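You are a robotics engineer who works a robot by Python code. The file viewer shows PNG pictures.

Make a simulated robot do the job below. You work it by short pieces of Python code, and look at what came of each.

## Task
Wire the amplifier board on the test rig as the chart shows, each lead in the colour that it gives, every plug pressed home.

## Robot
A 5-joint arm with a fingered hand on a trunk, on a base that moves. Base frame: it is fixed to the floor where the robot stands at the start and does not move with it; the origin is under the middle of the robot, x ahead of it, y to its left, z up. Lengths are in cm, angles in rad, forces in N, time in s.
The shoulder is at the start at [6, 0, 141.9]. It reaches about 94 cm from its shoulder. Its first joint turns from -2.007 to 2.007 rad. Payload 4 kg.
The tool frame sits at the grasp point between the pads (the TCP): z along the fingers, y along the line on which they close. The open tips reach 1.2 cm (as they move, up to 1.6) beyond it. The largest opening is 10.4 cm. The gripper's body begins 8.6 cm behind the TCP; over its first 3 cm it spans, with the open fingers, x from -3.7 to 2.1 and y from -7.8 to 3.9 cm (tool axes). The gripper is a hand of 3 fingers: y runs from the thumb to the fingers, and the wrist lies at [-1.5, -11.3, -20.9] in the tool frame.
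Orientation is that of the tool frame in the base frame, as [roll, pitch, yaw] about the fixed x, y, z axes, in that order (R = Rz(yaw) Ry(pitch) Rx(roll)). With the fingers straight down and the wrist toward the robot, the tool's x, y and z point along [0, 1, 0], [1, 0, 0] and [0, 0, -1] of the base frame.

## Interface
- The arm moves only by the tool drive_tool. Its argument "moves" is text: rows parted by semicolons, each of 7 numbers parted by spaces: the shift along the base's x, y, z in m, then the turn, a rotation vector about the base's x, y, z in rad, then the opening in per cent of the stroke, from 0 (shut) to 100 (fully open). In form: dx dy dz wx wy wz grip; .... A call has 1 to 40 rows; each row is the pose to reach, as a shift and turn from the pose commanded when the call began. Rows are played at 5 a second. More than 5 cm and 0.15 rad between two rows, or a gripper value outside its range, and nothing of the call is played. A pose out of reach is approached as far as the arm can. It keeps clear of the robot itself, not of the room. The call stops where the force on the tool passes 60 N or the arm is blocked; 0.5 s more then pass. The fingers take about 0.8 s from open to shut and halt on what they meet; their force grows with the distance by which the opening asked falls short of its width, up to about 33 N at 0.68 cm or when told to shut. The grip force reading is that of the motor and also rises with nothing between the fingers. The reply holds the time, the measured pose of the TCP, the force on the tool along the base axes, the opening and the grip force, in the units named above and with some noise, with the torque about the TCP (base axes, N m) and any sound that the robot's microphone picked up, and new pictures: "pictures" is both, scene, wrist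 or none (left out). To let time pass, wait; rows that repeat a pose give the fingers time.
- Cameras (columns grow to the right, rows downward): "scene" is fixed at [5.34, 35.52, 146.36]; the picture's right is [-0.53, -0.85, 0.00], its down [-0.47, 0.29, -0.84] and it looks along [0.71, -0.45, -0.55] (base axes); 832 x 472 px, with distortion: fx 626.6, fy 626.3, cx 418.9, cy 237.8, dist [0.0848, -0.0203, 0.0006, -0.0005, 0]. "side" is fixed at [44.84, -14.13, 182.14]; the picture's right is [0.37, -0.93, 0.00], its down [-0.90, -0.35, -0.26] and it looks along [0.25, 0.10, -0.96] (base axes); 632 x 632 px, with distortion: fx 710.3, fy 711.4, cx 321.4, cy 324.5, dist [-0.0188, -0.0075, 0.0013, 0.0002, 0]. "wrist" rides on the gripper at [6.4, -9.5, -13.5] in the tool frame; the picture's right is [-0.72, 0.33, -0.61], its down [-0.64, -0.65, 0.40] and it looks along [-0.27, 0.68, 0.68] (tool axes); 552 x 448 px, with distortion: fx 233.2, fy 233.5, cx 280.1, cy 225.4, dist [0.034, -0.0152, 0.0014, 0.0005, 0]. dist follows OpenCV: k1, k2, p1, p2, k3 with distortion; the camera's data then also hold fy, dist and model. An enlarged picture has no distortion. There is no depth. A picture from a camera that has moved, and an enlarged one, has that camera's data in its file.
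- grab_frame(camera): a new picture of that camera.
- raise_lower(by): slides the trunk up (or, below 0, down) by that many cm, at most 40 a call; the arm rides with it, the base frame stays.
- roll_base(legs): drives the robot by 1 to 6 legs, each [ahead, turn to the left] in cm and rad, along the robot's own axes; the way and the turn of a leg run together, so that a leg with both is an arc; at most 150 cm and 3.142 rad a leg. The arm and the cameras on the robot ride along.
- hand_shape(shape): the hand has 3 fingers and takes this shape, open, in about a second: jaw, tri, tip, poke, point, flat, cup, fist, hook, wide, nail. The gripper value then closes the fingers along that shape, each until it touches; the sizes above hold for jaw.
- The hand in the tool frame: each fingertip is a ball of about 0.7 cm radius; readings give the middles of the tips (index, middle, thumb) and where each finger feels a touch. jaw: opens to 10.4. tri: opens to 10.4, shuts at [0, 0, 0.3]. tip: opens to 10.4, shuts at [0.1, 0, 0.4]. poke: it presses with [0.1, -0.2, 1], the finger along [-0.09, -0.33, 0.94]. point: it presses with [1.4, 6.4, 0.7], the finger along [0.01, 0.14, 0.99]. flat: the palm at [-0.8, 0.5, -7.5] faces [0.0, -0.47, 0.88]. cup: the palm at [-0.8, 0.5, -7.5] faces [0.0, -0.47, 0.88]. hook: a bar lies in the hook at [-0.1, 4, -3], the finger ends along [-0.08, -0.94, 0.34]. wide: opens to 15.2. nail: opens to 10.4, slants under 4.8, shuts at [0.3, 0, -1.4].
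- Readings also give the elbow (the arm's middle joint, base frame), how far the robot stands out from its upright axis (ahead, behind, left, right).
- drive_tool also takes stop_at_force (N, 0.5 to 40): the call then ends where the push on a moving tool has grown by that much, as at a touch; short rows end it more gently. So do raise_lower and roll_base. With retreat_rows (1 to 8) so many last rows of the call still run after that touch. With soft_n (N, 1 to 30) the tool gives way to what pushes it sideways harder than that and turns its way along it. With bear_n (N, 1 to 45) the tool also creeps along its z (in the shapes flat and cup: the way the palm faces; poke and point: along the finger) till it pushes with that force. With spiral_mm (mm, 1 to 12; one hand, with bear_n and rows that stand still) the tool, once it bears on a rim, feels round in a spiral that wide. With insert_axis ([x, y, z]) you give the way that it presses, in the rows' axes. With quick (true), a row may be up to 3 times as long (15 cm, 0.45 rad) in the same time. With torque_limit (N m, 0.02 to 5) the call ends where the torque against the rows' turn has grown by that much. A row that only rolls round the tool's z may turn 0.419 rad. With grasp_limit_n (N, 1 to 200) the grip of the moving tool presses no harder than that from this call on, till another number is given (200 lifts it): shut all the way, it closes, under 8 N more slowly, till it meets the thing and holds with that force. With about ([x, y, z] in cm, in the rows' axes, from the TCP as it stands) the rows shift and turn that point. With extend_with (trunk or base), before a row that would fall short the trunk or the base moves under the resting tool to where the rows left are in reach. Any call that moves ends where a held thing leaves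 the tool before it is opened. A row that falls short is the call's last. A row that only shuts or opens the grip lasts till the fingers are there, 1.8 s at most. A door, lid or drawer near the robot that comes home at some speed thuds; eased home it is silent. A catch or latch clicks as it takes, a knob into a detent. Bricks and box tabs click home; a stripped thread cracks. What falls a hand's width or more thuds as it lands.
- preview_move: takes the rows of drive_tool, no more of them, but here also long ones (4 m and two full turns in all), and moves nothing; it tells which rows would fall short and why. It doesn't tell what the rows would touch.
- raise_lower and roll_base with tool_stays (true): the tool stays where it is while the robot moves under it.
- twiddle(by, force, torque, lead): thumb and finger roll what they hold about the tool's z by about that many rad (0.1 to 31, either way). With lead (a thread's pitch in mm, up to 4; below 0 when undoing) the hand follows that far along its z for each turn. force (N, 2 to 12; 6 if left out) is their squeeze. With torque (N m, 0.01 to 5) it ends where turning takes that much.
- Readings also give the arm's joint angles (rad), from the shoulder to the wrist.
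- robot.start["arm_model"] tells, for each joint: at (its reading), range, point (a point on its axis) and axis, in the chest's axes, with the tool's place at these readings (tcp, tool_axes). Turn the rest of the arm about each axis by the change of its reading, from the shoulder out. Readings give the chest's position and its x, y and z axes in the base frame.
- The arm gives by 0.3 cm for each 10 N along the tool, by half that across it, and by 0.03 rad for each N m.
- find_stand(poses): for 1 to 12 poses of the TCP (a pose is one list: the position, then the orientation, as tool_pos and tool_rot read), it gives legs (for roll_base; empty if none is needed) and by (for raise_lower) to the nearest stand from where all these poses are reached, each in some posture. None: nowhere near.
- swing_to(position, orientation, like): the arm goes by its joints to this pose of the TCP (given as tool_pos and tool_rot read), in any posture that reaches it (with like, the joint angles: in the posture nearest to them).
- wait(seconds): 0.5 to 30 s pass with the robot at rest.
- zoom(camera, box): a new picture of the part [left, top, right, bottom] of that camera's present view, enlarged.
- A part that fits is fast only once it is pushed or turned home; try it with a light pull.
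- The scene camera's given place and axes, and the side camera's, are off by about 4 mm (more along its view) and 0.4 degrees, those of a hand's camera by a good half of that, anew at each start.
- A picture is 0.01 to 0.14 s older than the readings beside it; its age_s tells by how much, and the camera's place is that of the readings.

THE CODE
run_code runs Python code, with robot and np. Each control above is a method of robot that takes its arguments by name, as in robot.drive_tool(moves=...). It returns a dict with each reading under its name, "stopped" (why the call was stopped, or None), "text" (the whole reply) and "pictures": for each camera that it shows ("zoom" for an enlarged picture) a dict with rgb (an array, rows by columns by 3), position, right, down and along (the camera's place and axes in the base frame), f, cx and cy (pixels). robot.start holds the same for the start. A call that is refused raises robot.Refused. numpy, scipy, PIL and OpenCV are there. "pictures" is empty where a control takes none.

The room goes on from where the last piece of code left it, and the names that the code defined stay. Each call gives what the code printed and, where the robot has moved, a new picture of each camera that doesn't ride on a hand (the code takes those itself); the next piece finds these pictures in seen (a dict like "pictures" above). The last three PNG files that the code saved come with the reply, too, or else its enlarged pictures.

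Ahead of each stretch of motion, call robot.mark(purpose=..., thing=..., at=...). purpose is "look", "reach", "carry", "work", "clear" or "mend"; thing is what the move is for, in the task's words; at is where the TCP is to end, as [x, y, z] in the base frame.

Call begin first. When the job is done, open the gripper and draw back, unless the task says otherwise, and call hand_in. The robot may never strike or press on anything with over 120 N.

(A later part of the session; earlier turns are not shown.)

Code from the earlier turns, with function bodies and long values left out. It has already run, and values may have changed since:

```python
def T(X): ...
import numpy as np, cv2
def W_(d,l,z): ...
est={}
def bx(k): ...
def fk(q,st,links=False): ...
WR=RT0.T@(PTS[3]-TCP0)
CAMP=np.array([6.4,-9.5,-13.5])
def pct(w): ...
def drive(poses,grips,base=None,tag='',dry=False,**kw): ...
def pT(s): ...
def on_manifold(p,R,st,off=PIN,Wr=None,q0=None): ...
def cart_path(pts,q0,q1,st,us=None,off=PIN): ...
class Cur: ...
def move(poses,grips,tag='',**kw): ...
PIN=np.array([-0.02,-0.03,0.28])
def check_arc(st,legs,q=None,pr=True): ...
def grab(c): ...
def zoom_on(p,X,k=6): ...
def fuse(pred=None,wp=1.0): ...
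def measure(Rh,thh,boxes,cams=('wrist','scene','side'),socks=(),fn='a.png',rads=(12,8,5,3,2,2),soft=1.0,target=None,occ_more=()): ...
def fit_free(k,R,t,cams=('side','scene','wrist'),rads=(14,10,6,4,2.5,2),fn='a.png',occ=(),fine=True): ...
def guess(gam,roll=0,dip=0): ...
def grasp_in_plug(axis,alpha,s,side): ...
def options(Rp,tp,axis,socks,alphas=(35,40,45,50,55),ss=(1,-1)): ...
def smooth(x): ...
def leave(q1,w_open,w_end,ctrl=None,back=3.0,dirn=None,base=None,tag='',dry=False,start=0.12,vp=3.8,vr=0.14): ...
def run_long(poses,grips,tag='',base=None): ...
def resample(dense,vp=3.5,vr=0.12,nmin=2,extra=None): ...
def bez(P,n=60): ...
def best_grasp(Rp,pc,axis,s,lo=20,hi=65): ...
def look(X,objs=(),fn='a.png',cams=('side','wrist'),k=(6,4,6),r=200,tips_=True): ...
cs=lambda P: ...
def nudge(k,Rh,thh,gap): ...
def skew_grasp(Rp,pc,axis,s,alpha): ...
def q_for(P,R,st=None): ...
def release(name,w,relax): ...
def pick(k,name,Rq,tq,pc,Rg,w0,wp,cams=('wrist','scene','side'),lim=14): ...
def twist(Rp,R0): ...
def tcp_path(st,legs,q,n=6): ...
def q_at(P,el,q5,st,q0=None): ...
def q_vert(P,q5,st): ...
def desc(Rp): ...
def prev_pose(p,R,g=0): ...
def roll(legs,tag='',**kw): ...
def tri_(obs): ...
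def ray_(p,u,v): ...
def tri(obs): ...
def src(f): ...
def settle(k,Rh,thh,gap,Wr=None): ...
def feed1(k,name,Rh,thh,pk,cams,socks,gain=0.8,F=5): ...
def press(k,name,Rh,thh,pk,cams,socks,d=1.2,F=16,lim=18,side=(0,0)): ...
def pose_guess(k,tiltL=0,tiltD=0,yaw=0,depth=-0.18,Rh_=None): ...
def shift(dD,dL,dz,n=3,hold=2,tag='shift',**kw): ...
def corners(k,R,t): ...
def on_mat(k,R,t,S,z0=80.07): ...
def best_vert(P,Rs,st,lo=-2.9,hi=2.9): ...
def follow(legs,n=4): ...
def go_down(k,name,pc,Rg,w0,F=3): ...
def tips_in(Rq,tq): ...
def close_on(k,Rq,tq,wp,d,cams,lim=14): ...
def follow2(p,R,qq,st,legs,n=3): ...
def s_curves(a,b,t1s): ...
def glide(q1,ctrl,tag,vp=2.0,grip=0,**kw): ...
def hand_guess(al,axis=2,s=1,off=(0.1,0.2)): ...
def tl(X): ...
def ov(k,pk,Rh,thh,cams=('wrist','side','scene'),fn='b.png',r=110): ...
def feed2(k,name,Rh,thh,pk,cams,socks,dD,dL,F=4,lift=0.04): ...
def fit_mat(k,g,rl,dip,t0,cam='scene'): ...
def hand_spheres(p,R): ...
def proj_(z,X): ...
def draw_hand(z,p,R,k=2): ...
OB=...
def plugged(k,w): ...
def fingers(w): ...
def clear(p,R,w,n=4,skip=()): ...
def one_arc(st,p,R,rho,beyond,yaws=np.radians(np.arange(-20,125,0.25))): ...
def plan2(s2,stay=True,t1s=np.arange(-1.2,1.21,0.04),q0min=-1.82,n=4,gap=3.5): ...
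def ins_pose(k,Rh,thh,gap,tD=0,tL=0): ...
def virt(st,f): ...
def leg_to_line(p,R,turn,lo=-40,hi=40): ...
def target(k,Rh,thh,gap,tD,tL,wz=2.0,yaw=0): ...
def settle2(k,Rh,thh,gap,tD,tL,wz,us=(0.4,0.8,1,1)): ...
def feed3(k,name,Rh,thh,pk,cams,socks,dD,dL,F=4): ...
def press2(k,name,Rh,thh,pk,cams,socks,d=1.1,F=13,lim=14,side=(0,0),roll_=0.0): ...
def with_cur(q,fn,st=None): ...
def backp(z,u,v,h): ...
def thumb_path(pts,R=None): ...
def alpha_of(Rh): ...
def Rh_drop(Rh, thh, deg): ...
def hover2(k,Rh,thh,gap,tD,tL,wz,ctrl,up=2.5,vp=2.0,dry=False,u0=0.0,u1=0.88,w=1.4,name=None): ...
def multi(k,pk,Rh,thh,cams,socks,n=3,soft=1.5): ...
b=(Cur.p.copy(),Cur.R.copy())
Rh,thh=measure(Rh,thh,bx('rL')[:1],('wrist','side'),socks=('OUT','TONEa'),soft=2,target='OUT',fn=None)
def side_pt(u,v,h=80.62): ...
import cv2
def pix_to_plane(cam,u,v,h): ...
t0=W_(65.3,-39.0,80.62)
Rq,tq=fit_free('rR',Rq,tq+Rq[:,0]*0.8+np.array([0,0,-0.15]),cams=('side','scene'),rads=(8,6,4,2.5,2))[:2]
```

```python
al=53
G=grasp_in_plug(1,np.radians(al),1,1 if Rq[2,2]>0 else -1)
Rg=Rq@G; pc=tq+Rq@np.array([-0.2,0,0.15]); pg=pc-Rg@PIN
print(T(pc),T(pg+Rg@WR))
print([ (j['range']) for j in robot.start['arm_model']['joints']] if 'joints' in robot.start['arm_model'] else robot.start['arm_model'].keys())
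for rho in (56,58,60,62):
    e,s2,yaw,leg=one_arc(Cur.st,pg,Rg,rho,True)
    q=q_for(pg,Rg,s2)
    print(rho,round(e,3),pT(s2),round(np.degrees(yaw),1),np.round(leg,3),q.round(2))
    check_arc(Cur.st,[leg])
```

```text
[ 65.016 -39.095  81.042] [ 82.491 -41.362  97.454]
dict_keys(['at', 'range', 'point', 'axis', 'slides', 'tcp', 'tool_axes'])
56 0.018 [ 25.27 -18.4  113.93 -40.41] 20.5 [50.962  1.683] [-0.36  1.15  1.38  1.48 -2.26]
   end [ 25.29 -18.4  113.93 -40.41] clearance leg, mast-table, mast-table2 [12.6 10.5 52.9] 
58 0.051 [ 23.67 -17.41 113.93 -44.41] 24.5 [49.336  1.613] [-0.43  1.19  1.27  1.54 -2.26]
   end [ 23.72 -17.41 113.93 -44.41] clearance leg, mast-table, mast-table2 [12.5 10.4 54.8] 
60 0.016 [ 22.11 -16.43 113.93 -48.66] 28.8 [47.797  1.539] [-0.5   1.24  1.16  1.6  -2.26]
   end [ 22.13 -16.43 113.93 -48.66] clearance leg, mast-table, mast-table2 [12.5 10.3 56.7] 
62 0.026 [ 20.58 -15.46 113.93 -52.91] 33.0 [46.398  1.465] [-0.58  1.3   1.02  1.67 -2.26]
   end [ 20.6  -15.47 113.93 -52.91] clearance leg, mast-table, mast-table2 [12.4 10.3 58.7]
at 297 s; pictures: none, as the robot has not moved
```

```python
print(np.round(robot.start['arm_model']['range'],2).tolist())
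r=release('red lead',2.1,0.2)
e,sB,yaw,leg=one_arc(Cur.st,pg,Rg,57.5,True)
for P in [(67,-22,92),(66,-20,92)]:
    q1,c=q_vert(W_(*P),-1.9,Cur.st); p1,R1=fk(q1,Cur.st)
    F=follow2(p1,R1,q1,Cur.st,[leg],5)
    print(P,q1.round(2),c.round(4)); print(F.round(2))
q1,c=q_vert(W_(67,-22,92),-1.9,Cur.st)
poses,grips=leave(q1,2.1,2.1,ctrl=[W_(74,-21,94.5)],back=3.5,dirn=W_(0,0.3,1),dry=True)
for (p,R),g in list(zip(poses,grips))[2:]:
    print(T(p).round(1), clear(p,R,2.1,2))
zs=look(est['OUT'][:3]+np.array([0,0,2.]),[],'a.png',cams=('side','wrist'),k=(4,2,6),r=300)
```

```text
[[-1.95, 1.95], [-0.31, 2.71], [0.0, 0.0], [0.03, 2.57], [0.0, 0.0], [-2.01, 2.01], [-3.0, 3.0]]
t 297.7 stopped None TCP(D,L,z) [ 80.54 -24.22  84.5 ] F [-0.5  1.3 -0.5] tq [-0.01, -0.02, -0.02] w 2.08 gf 0.0 q [-1.749  1.159  1.33  -0.452 -0.775] stand [ 24.46  26.78 114.03] -136.97
    fingertips: [[-0.02, 1.8, 0.41], [-0.84, -0.37, -5.01], [0.01, -1.93, 0.25]]
    joints allow a turn about the tool's z of: [0.0, 0.0]
(67, -22, 92) [-1.69  1.05  0.97  1.12 -1.9 ] 0.0
[[-1.52  0.99  1.08  1.07 -1.74  0.  ]
 [-1.35  0.89  1.28  0.97 -1.59  0.  ]
 [-1.18  0.76  1.53  0.86 -1.44  0.  ]
 [-1.01  0.61  1.8   0.73 -1.28  0.  ]
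 [-0.83  0.46  2.08  0.6  -1.14  0.  ]]
(66, -20, 92) [-1.71  0.97  1.12  1.05 -1.9 ] 0.0
[[-1.54  0.93  1.21  1.01 -1.74  0.  ]
 [-1.38  0.84  1.38  0.93 -1.58  0.  ]
 [-1.21  0.72  1.6   0.82 -1.42  0.  ]
 [-1.05  0.59  1.85  0.71 -1.26  0.  ]
 [-0.88  0.44  2.11  0.59 -1.1   0.  ]]
20 [[81.0, -24.0, 84.0], [81.0, -24.0, 87.0], [78.0, -22.0, 92.0], [75.0, -22.0, 93.0], [70.0, -21.0, 93.0]]
[ 80.5 -24.2  84.7] pOUT -0.1@z0 rOUT 0.3@z0
[ 80.5 -24.   85.4] pOUT 0.3@z0 rOUT 0.4@z0
[ 80.5 -23.6  86.6] rOUT 1.0@z0 pOUT 1.0@z0
[ 80.5 -23.2  87.9] rOUT 1.9@z0 pOUT 2.3@z0
[ 80.1 -22.7  89.8] rAC 3.8@z0 rOUT 3.8@z0
[ 79.1 -22.3  91.2] rAC 5.0@z0 rOUT 5.3@z0
[ 78.2 -22.   92. ] rAC 5.5@z0 rOUT 6.0@z0
[ 77.3 -21.8  92.4] rAC 6.0@z0 rOUT 6.5@z0
[ 76.4 -21.7  92.8] rAC 6.4@z0 rOUT 7.0@z0
[ 75.5 -21.6  93. ] rAC 6.9@z0 pAC 7.5@z0
[ 74.6 -21.5  93.2] rAC 7.5@z0 pAC 8.0@z0
[ 73.7 -21.5  93.2] rAC 8.2@z0 pAC 8.5@z0
[ 72.7 -21.4  93.3] rAC 8.9@z-1 rIN 9.2@z-1
[ 71.7 -21.4  93.2] rIN 9.6@z-3 rAC 9.7@z-1
[ 70.4 -21.5  93.1] rig 10.2@z0 rIN 10.3@z-3
[ 69.1 -21.6  92.8] rig 10.4@z0 mat 10.9@z0
[ 67.6 -21.7  92.4] mat 10.5@z0 rig 10.7@z0
[ 67.1 -21.8  92.2] mat 10.3@z0 rig 10.9@z0
at 298 s; pictures: scene, side
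```

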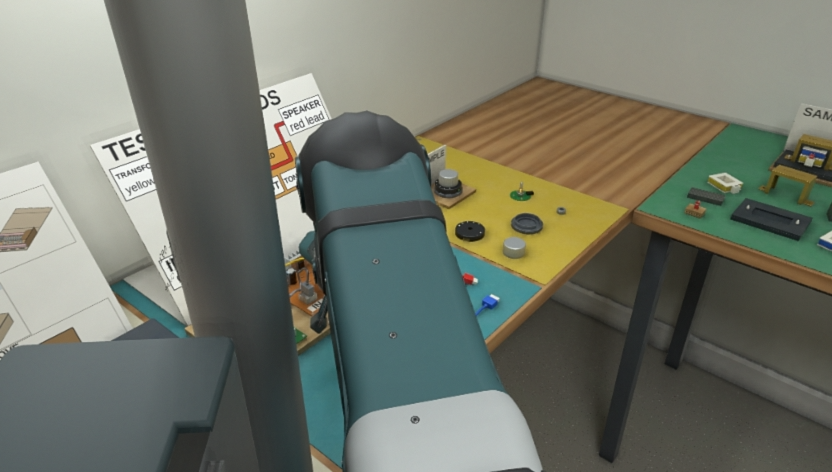

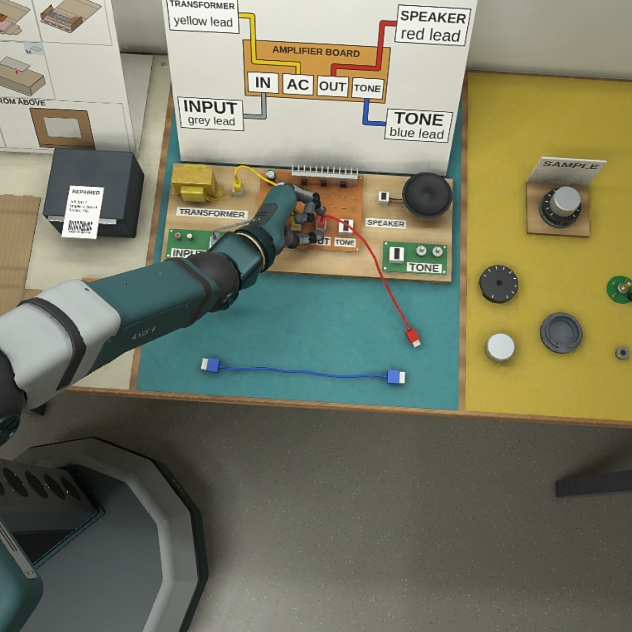

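```python
robot.mark(purpose='clear',thing='red lead',at=poses[-1][0].round(1).tolist())
r=run_long(poses[2:],grips[2:],'leave OUT')
fuse()
Rq,tq=fit_free('rR',Rq,tq,cams=('side','scene'),rads=(8,6,4,2.5,2))[:2]
Rg=Rq@G; pc=tq+Rq@np.array([-0.2,0,0.15]); pg=pc-Rg@PIN
e,sB,yaw,leg=one_arc(Cur.st,pg,Rg,57.5,True)
print(pT(sB),leg,q_for(pg,Rg,sB).round(2))
_,ck=check_arc(Cur.st,[leg])
```

```text
t 301.7 stopped None TCP(D,L,z) [ 67.08 -21.99  92.32] F [-1.8  0.4  0.7] tq [-0.02, -0.02, 0.0] w 2.15 gf 0.0 q [-1.689  1.052  0.956  1.131 -1.901] stand [ 24.42  26.84 113.91] -136.96
    fingertips: [[-0.02, 1.8, 0.41], [-0.79, -0.46, -4.66], [0.01, -1.93, 0.25]]
    joints allow a turn about the tool's z of: [0.0, 0.0]
    off aim [-0.05 -0.15  0.04] [-0.08 -0.08 -0.07]
   fit: n [189, 0] median px 0.07 sd [0.07 0.01 0.25] [0.7 0.6 0.3]
   rR [ 64.87 -39.17  80.92] nose bearing -147.8, dip 18.0 width axis [ 0.53 -0.85  0.  ] thickness axis [-0.26 -0.16  0.95]
[ 24.12 -17.26 113.85 -43.5 ] (np.float64(49.300155490394545), np.float64(1.6302308009568733)) [-0.4   1.17  1.3   1.52 -2.28]
   end [ 24.12 -17.26 113.85 -43.5 ] clearance leg, mast-table, mast-table2 [12.5 10.3 54.7]
at 302 s; pictures: scene, side, a.png
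```

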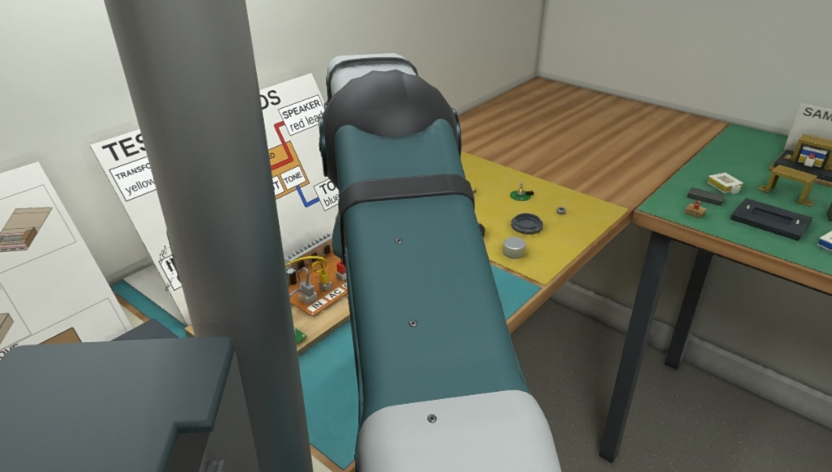

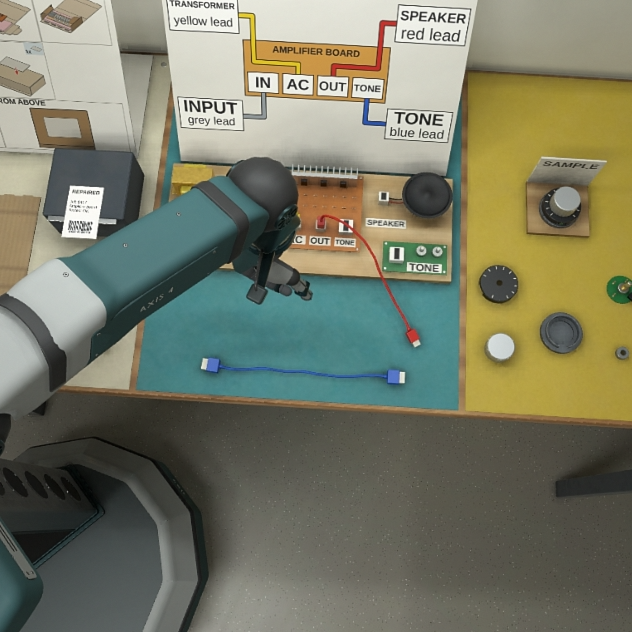

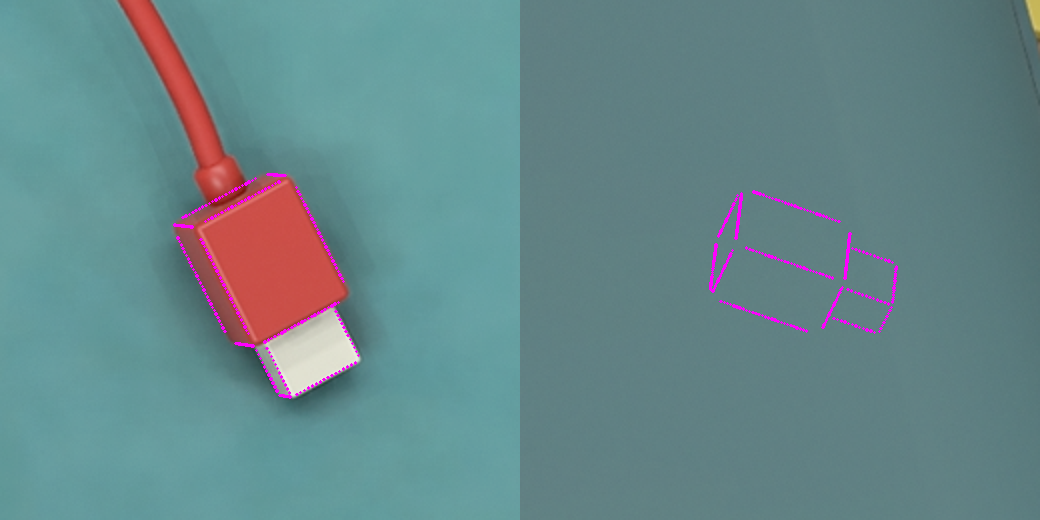

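```python
assert min(ck)>3.5
robot.mark(purpose='reach',thing='red lead',at=Cur.p.round(1).tolist())
r=roll([leg],'to rR',tool_stays=True)
Rq,tq=fit_free('rR',Rq,tq,cams=('side','scene'),rads=(8,6,4,2.5,2))[:2]
pc=tq+Rq@np.array([-0.2,0,0.15])
Gb,Rb=best_grasp(Rq,pc,1,1,lo=35,hi=70)
Rs=skew_grasp(Rq,pc,1,1,53)
```

```text
t 315.2 stopped None TCP(D,L,z) [ 67.02 -22.83  92.24] F [ 0.2  0.  -0.5] tq [0.0, -0.01, 0.02] w 2.15 gf 0.1 q [-0.812  0.447  2.094  0.593 -1.15 ] stand [ 24.09 -17.95 113.95] -43.74
    fingertips: [[-0.02, 1.8, 0.41], [-0.79, -0.46, -4.66], [0.01, -1.93, 0.25]]
    cut short: leg 1
    wanted [ 24.12 -17.26 113.85 -43.5 ] got [ 24.04 -17.99 113.91 -43.71]
   fit: n [192, 193] median px 0.15 sd [0.   0.   0.01] [0.4 0.4 0.2]
   rR [ 64.89 -39.18  80.85] nose bearing -147.8, dip 17.7 width axis [ 0.53 -0.85  0.01] thickness axis [-0.26 -0.16  0.95]
   alpha 54.3
   skew 0.8
at 315 s; pictures: scene, side, a.png
```

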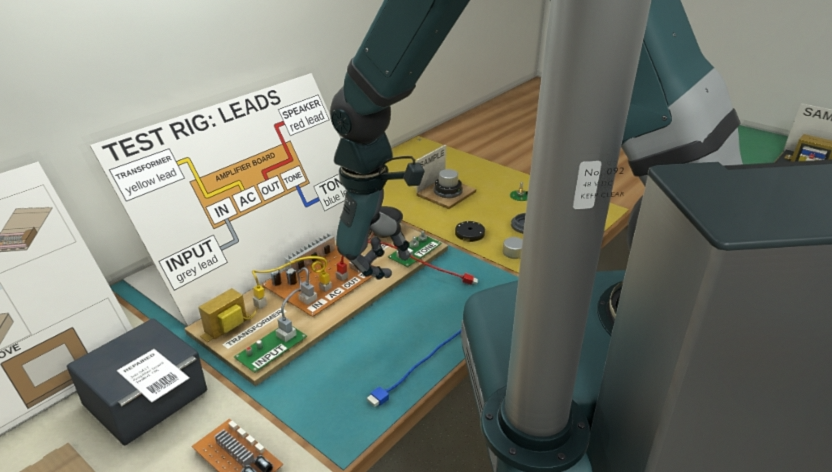

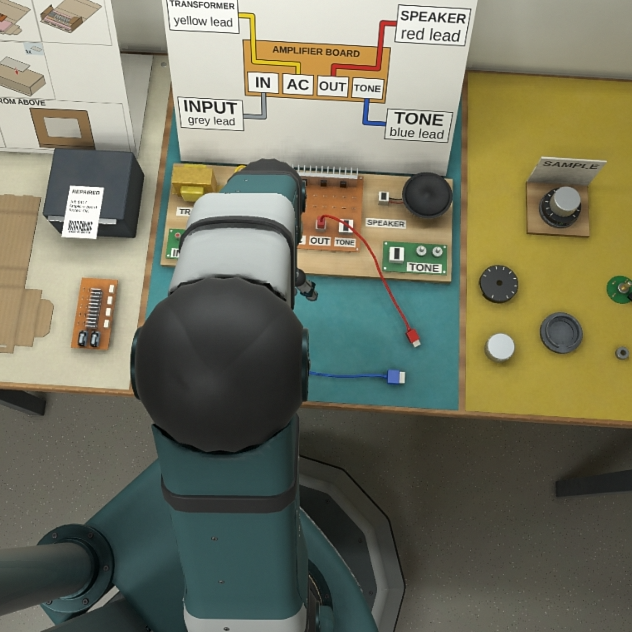

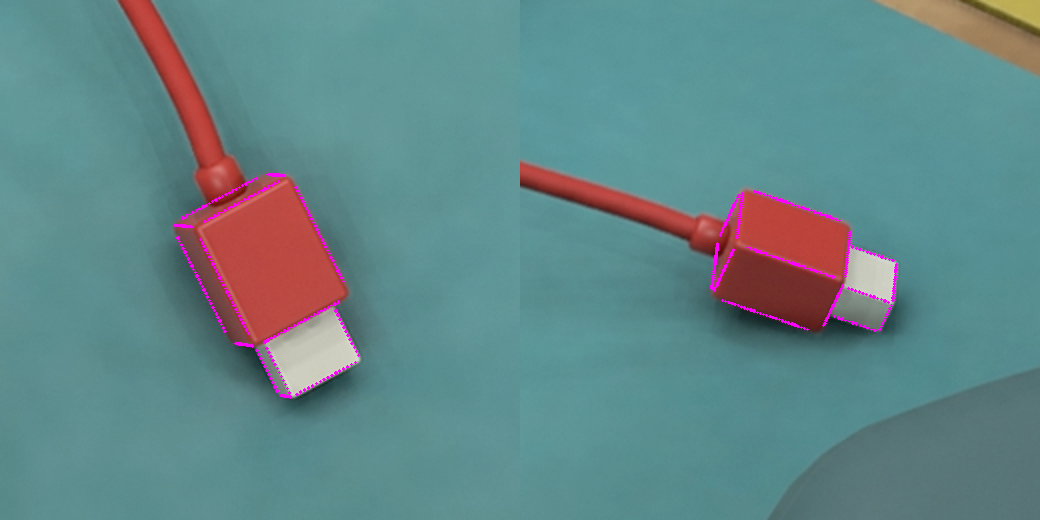

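```python
def approach2(P1,R1,w,ctrl,name=None,vp=2.5,dry=False,u0=0.0,u1=0.9,tag='',w0=None):
    (pp,Rp_),q1,e,er=on_manifold(P1,R1,Cur.st,PIN)
    P_=Cur.p+Cur.R@PIN
    dense,qs=cart_path(bez([P_]+list(ctrl)+[P1]),Cur.q.copy(),q1,Cur.st,smooth((np.linspace(0,1,60)-u0)/(u1-u0)))
    dense[0]=(Cur.p,Cur.R)
    poses,us=resample(dense,vp,0.135,extra=np.r_[np.ones(49),np.linspace(1,1.6,10)])
    if dry:
        print(len(poses),q1.round(2),'left',np.degrees(T(er)).round(1))
        for p,R in poses[::2]+poses[-1:]: print(T(p).round(1),'wrist',T(p+R@WR).round(0),'cam',T(p+R@CAMP).round(0),clear(p,R,w,2))
        return poses
    robot.mark(purpose='reach',thing=name,at=poses[-1][0].round(1).tolist())
    return move(poses,pct(w),tag)
Rg=Rb
P1=pc+W_(0.15,0.1,2.0)
ps=approach2(P1,Rg,2.1,[W_(65,-32,92),P1+W_(0.3,0.2,4.5)],dry=True)
print(prev_pose(ps[-1][0],ps[-1][1]))
```

```text
15 [-0.43  1.15  1.31  1.55 -2.24] left [-0.1  0.   0.1]
[ 66.9 -23.2  92.2] wrist [ 69. -21. 116.] cam [ 61. -20. 109.] mat 10.3@z0 rig 10.9@z0
[ 66.3 -26.3  92. ] wrist [ 71. -24. 115.] cam [ 62. -24. 109.] mat 10.0@z0 rig 11.1@z0
[ 65.9 -29.4  91.3] wrist [ 74. -27. 114.] cam [ 64. -28. 109.] mat 9.5@z0 rig 11.0@z-3
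[ 65.7 -31.8  90.6] wrist [ 77. -30. 111.] cam [ 67. -32. 108.] mat 8.9@z0 rig 10.8@z-3
[ 65.5 -34.1  89.5] wrist [ 80. -33. 108.] cam [ 70. -37. 106.] mat 8.0@z0 rig 10.6@z-3
[ 65.4 -36.7  87.5] wrist [ 82. -38. 104.] cam [ 72. -42. 103.] mat 6.4@z0 rig 9.0@z-1
[ 65.3 -38.7  84.3] wrist [ 83. -41. 100.] cam [ 73. -45.  99.] mat 3.3@z0 pots 6.4@z-6
[ 65.3 -38.9  83.3] wrist [ 83. -41.  99.] cam [ 73. -45.  98.] mat 2.3@z0 pots 5.6@z-8
[ 65.3 -38.9  83.3] wrist [ 83. -41.  99.] cam [ 73. -45.  98.] mat 2.3@z0 pots 5.6@z-8
would fall short: row 1 (row 1: the arm can't take that pose from this posture; short by 17.2 cm and 1.065 rad; another posture of the arm reaches the last pose; with extend_with the robot looks for a place from which the rows are in reach)
fingertips at the last pose, as now bent (base frame): [[72.5, -16.2, 83.0], [76.6, -14.7, 86.6], [75.4, -18.6, 83.1]]
at 315 s; pictures: scene, side
```

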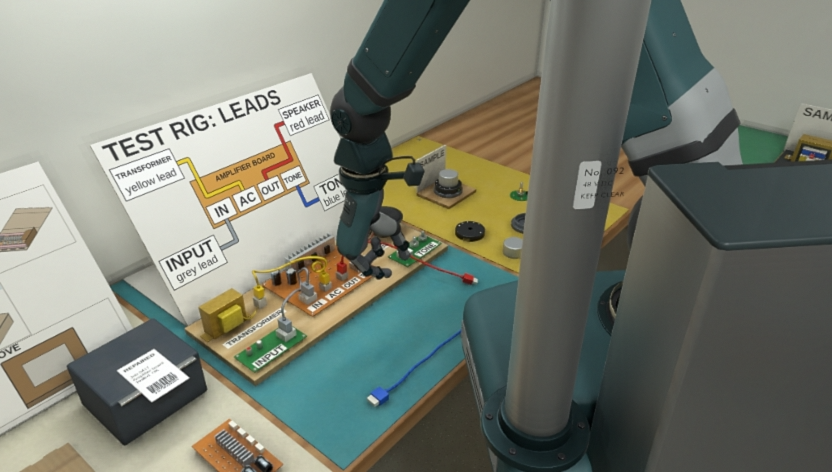

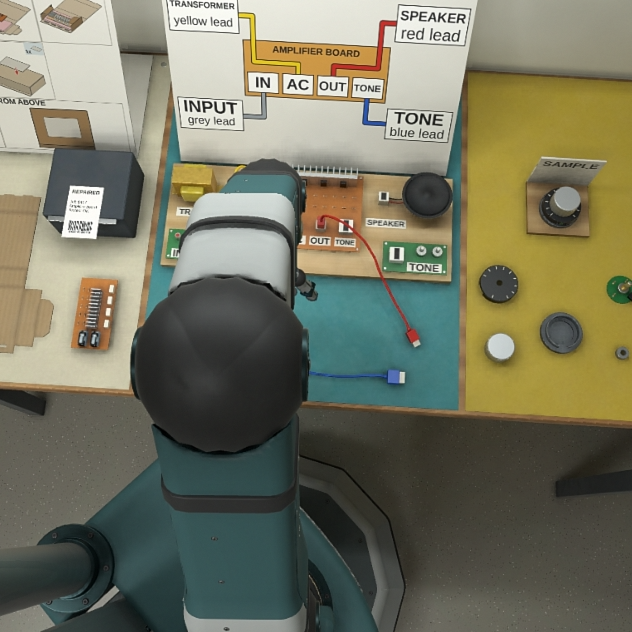

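```python
src(drive); src(move)
rr=drive(ps,pct(2.1),(Cur.p,Cur.R),dry=True)
print(rr if isinstance(rr,str) else (rr['text'] if rr else None))
```

```text
drive 
 base TO_BOOL POP_JUMP_IF_TRUE15 POP_TOP pose_of + NULL last call1 UNPACK_SEQUENCE2 =>p0, R0 np isscalar + NULL|self grips call1 TO_BOOL POP_JUMP_IF_FALSE15 grips BLIST1 len + NULL poses call1 * =>grips rows_from + NULL poses, grips p0, R0 call4 =>mv robot preview_move + NULL|self mv ('moves',) call_KW1 'text' [] split + NULL|self '\n' call1 0 [] =>t dry TO_BOOL POP_JUMP_IF_TRUE22 t startswith + NULL|self 'every row' call1 TO_BOOL POP_JUMP_IF_TRUE23 print + NULL len + NULL poses call1 'rows; preview:' t call3 POP_TOP RETURN_CONST0 rec + NULL robot drive_tool () 'moves' mv BMAP1 kw DICT_MERGE1 call_FUNCTION_EX1 tag call2 =>r show + NULL r call1 POP_TOP r RETURN_VALUE
move 
 drive + NULL poses, grips Cur p Cur R BTUPLE2 tag BTUPLE4 BMAP0 kw DICT_MERGE1 call_FUNCTION_EX1 =>r r POP_JUMP_IF_NONE171 fuse + NULL r 'stopped' [] TO_BOOL POP_JUMP_IF_TRUE5 poses -1 [] JUMP_FORWARD1 None call1 POP_TOP print + NULL '    off aim' T + NULL Cur p poses -1 [] 0 [] - call1 round + NULL|self 2 call1 np degrees + NULL|self T + NULL rlog + NULL Cur R poses -1 [] 1 [] T @ call1 call1 call1 round + NULL|self 2 call1 call3 POP_TOP r RETURN_VALUE
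15 rows; preview: every row is in reach
None
at 315 s; pictures: scene, side
```

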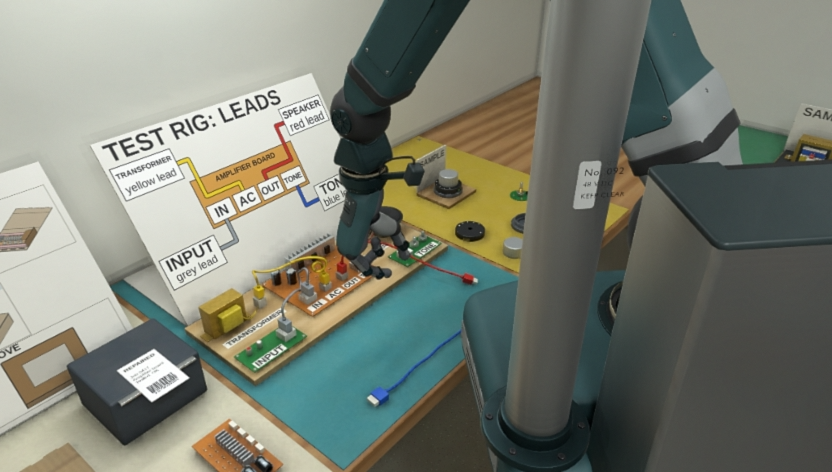

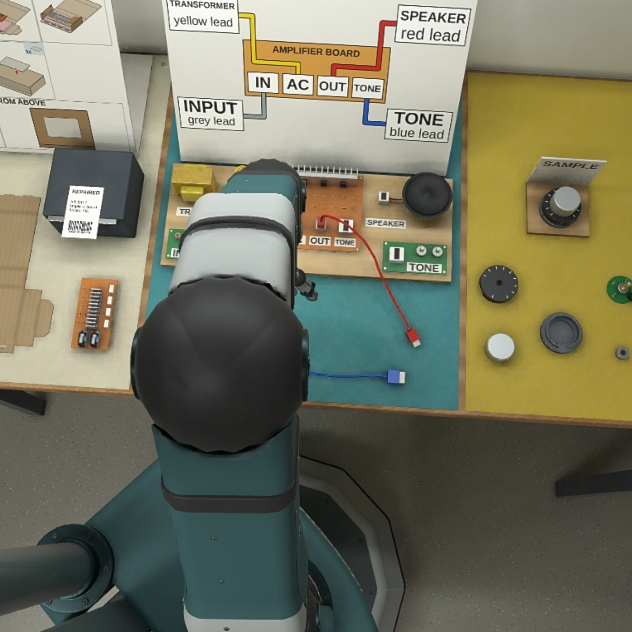

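```python
r=approach2(P1,Rg,2.1,[W_(65,-32,92),P1+W_(0.3,0.2,4.5)],name='red lead',tag='to rR')
print(tips_in(Rq,tq))
zs=look(tq+np.array([0,0,1.2]),[(bx('rR'),Rq,tq)],'a.png',cams=('side','scene','wrist'),k=(6,4,6),r=200)
```

```text
t 318.6 stopped None TCP(D,L,z) [ 65.26 -39.04  83.32] F [-0.3 -0.1 -0.5] tq [0.03, 0.0, -0.03] w 2.15 gf 0.1 q [-0.426  1.145  1.318  1.548 -2.25 ] stand [ 24.08 -18.12 113.95] -43.66
    fingertips: [[-0.02, 1.8, 0.41], [-0.79, -0.46, -4.66], [0.01, -1.93, 0.25]]
    joints allow a turn about the tool's z of: [0.0, 0.0]
    off aim [-0.03 -0.11 -0.01] [ 0.08 -0.09  0.13]
[array([-0.78, -1.74,  1.94]), array([-0.91,  1.99,  2.06])]
at 319 s; pictures: scene, side, a.png
```

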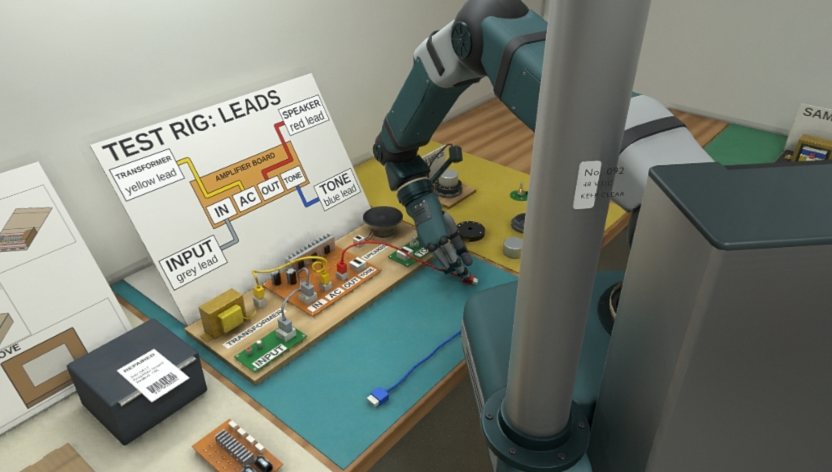

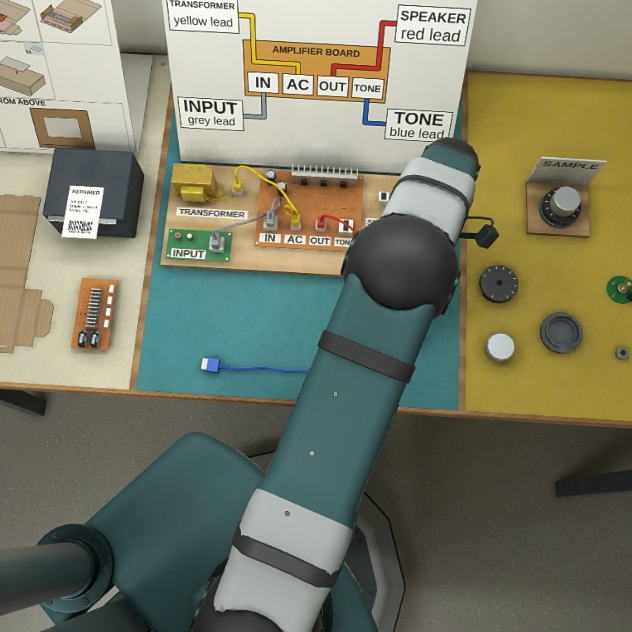

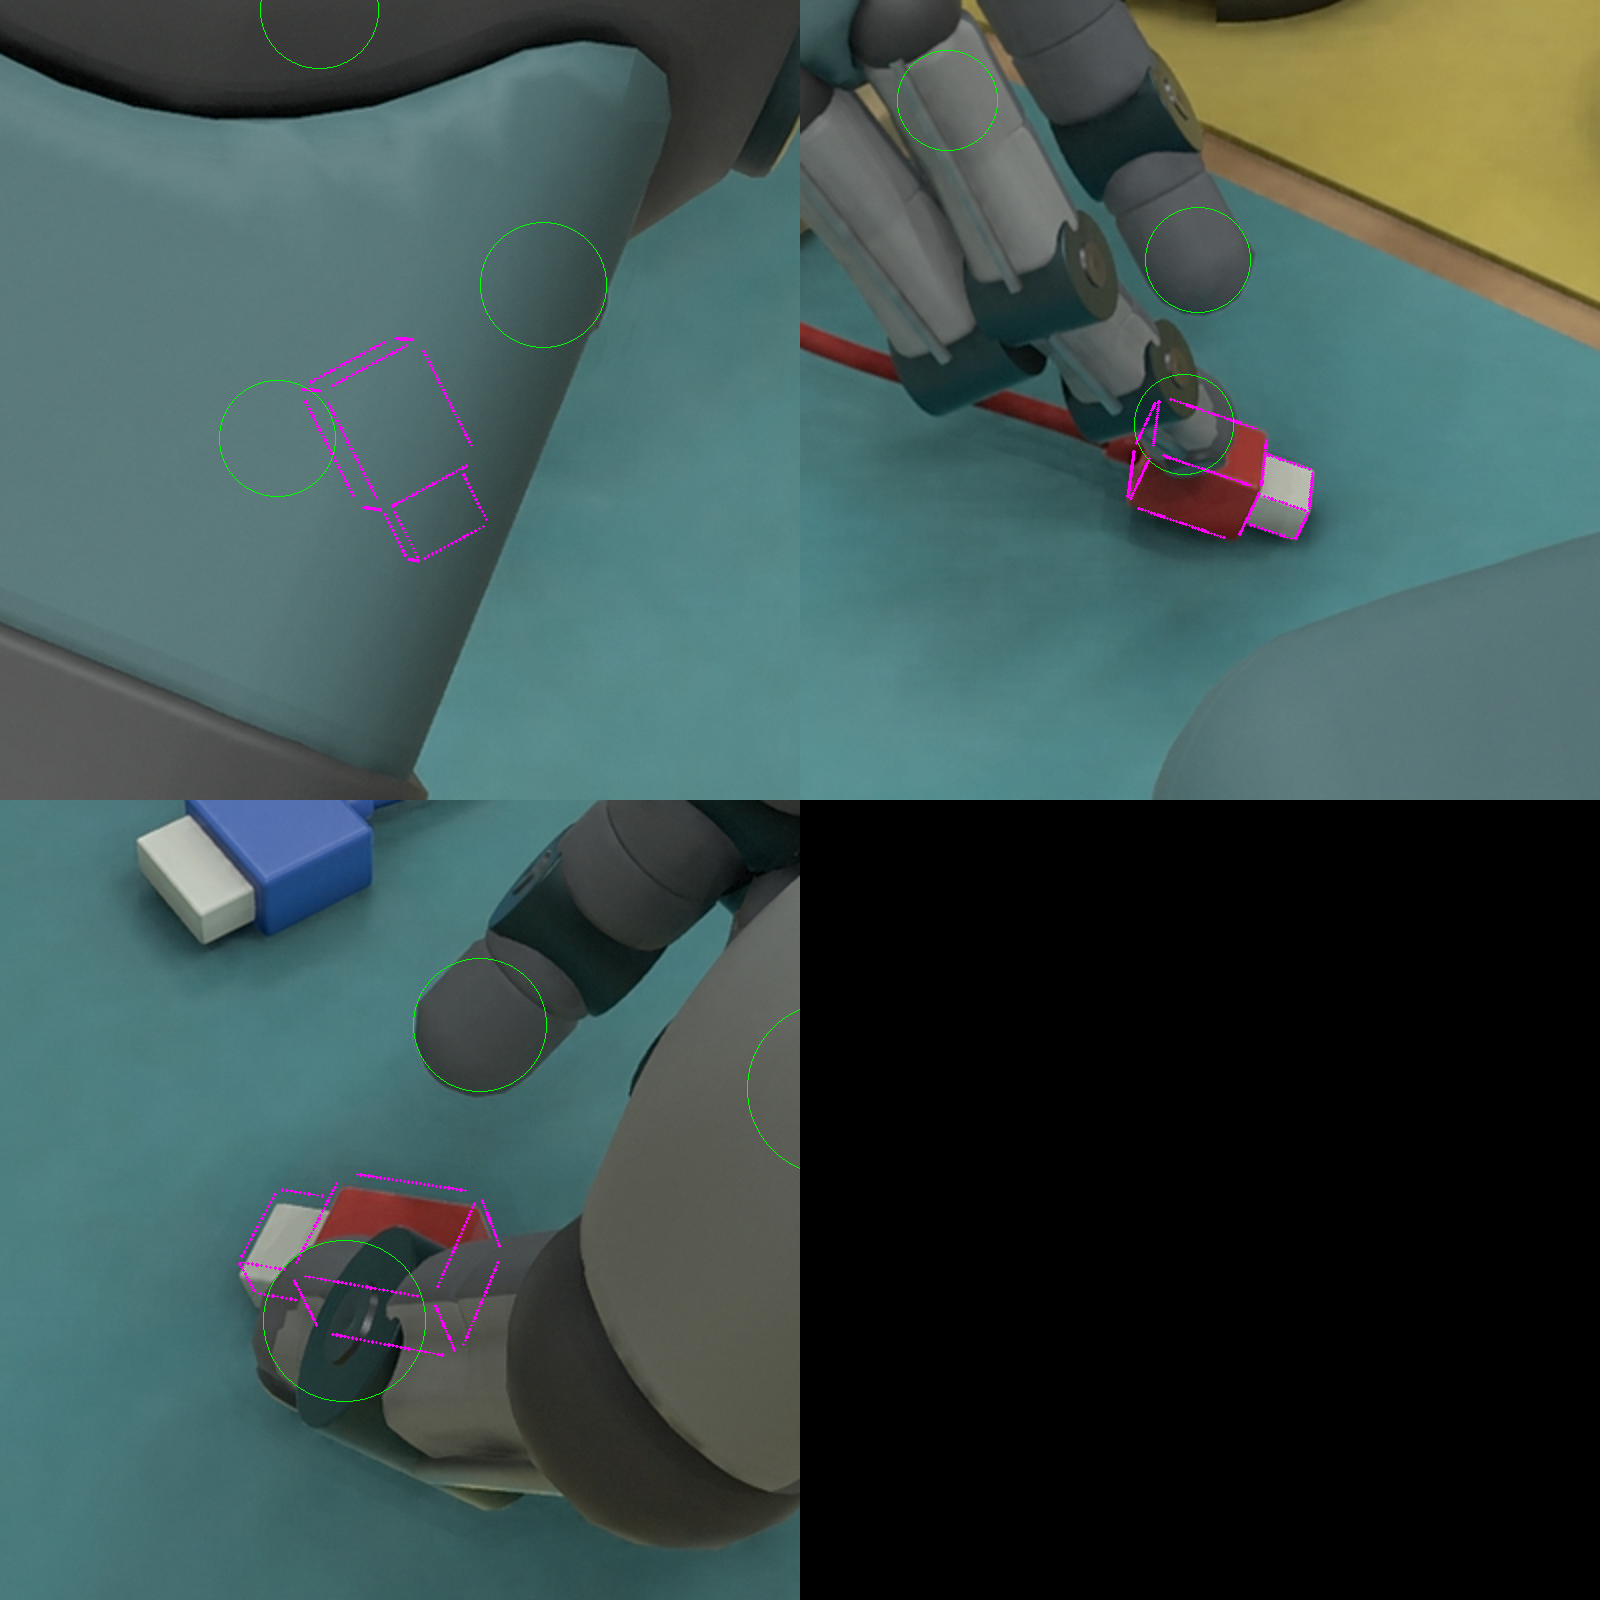

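```python
r=go_down('rR','red lead',pc+Rq@np.array([0,0.05,0])+W_(0,0,-0.12),Rg,2.1,F=2.5)
print(tips_in(Rq,tq))
zs=look(tq+np.array([0,0,0.3]),[(bx('rR'),Rq,tq)],'a.png',cams=('scene','wrist'),k=(6,4,6),r=200)
```

```text
t 320.5 stopped None TCP(D,L,z) [ 65.32 -39.03  81.3 ] F [-0.8  0.9  0.8] tq [-0.04, -0.03, -0.02] w 2.15 gf 0.0 q [-0.424  1.196  1.285  1.532 -2.244] stand [ 24.14 -18.14 113.99] -43.52
    fingertips: [[-0.02, 1.8, 0.41], [-0.79, -0.46, -4.66], [0.01, -1.93, 0.25]]
    touch: [-, -, [-0.64, -2.14, 1.06]]
    joints allow a turn about the tool's z of: [0.0, 0.0]
    off aim [0.04 0.02 0.04] [-0.    0.11  0.05]
[array([-0.11, -1.77, -0.01]), array([-0.23,  1.96,  0.1 ])]
at 320 s; pictures: scene, side, a.png
```

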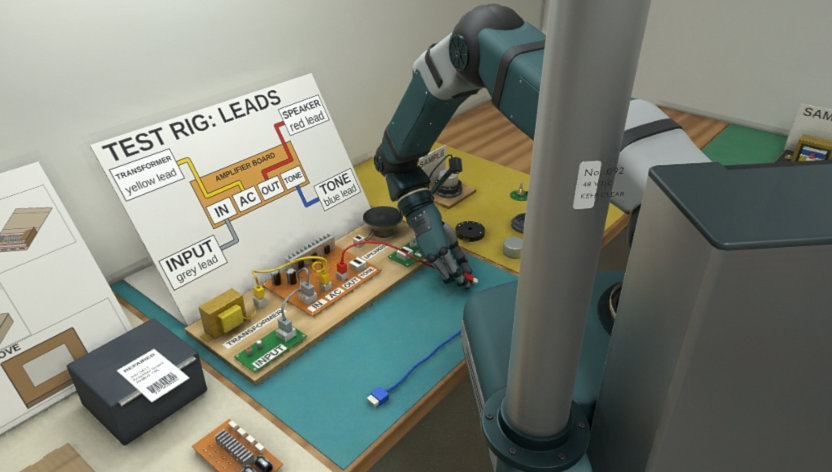

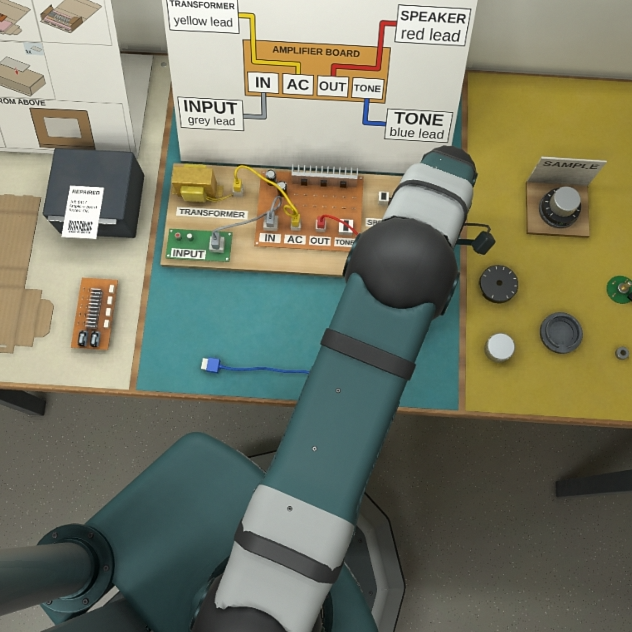

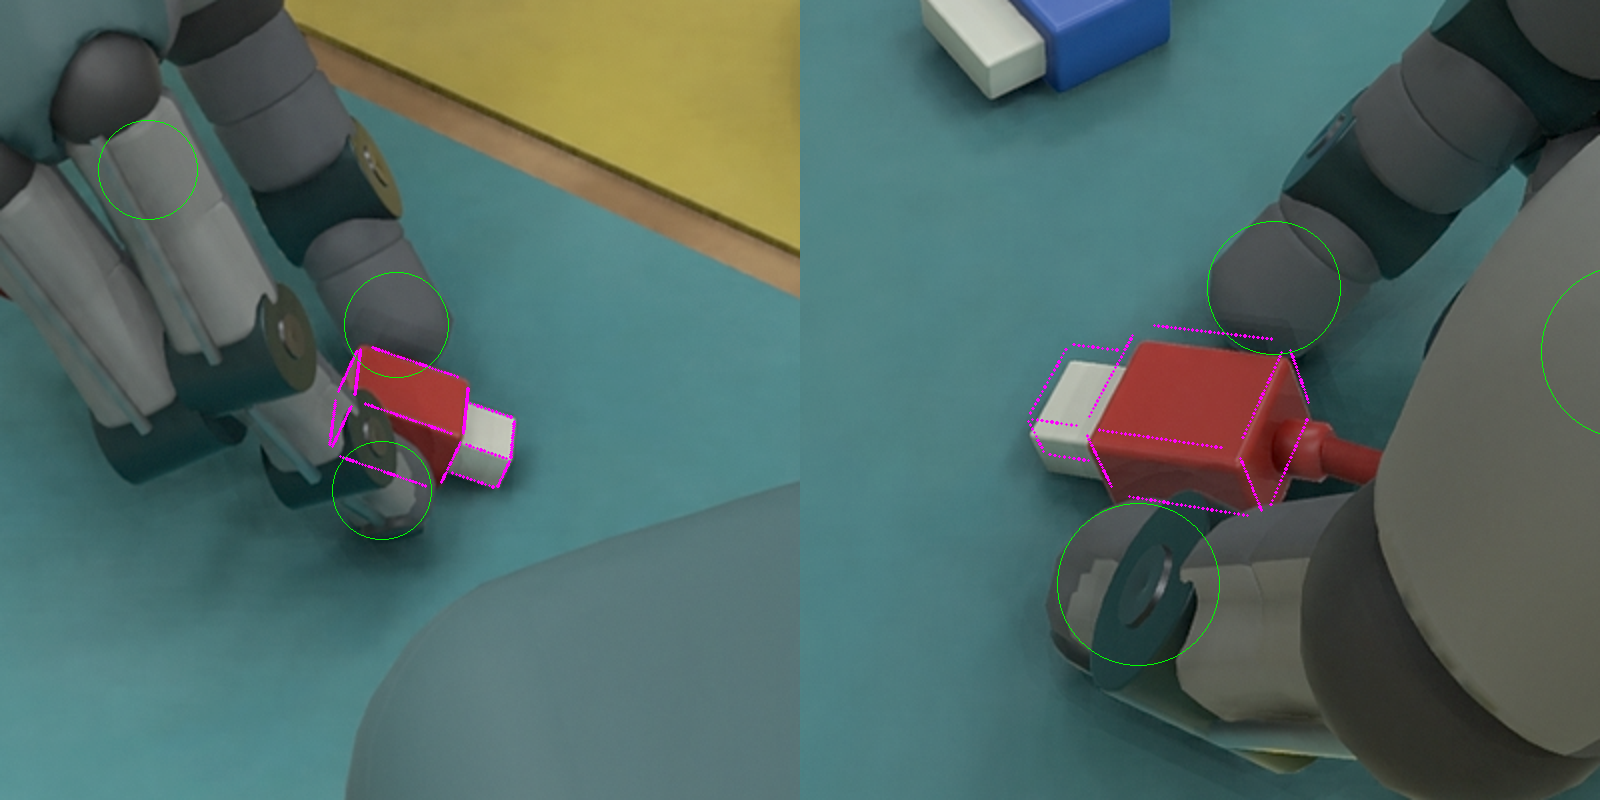

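```python
Rh,thh=close_on('rR',Rq,tq,1.38,W_(0.02,0.02,-0.1),('scene','wrist'),lim=14)
print('alpha',alpha_of(Rh),Rh.round(2))
```

```text
t 322.1 stopped None TCP(D,L,z) [ 65.2  -38.92  81.26] F [ 0.  -0.6  1. ] tq [-0.02, -0.01, 0.0] w 1.49 gf 13.6 q [-0.426  1.199  1.281  1.534 -2.244] stand [ 23.99 -18.   114.01] -43.63
    mean force: [0.59, 0.11, 2.19]
    fingertips: [[0.08, 1.11, 0.37], [-0.85, -0.29, -5.8], [0.05, -1.15, 0.25]]
    touch: [[0.17, 0.76, 0.33], -, [-0.04, -0.67, 0.14]]
    joints allow a turn about the tool's z of: [0.0, 0.0]
   fit n [('scene', 93), ('wrist', 80)] [] px 0.16 tool moved [-0.01 -0.02  0.03] in hand [-0.03 -0.04  0.53] turned [ 1.1 -0.  -1.2] pinch in plug [-0.12 -0.06  0.2 ]
alpha 54.5 [[ 0.58 -0.02  0.81]
 [-0.03 -1.   -0.01]
 [ 0.81 -0.02 -0.58]]
at 322 s; pictures: scene, side, a.png
```

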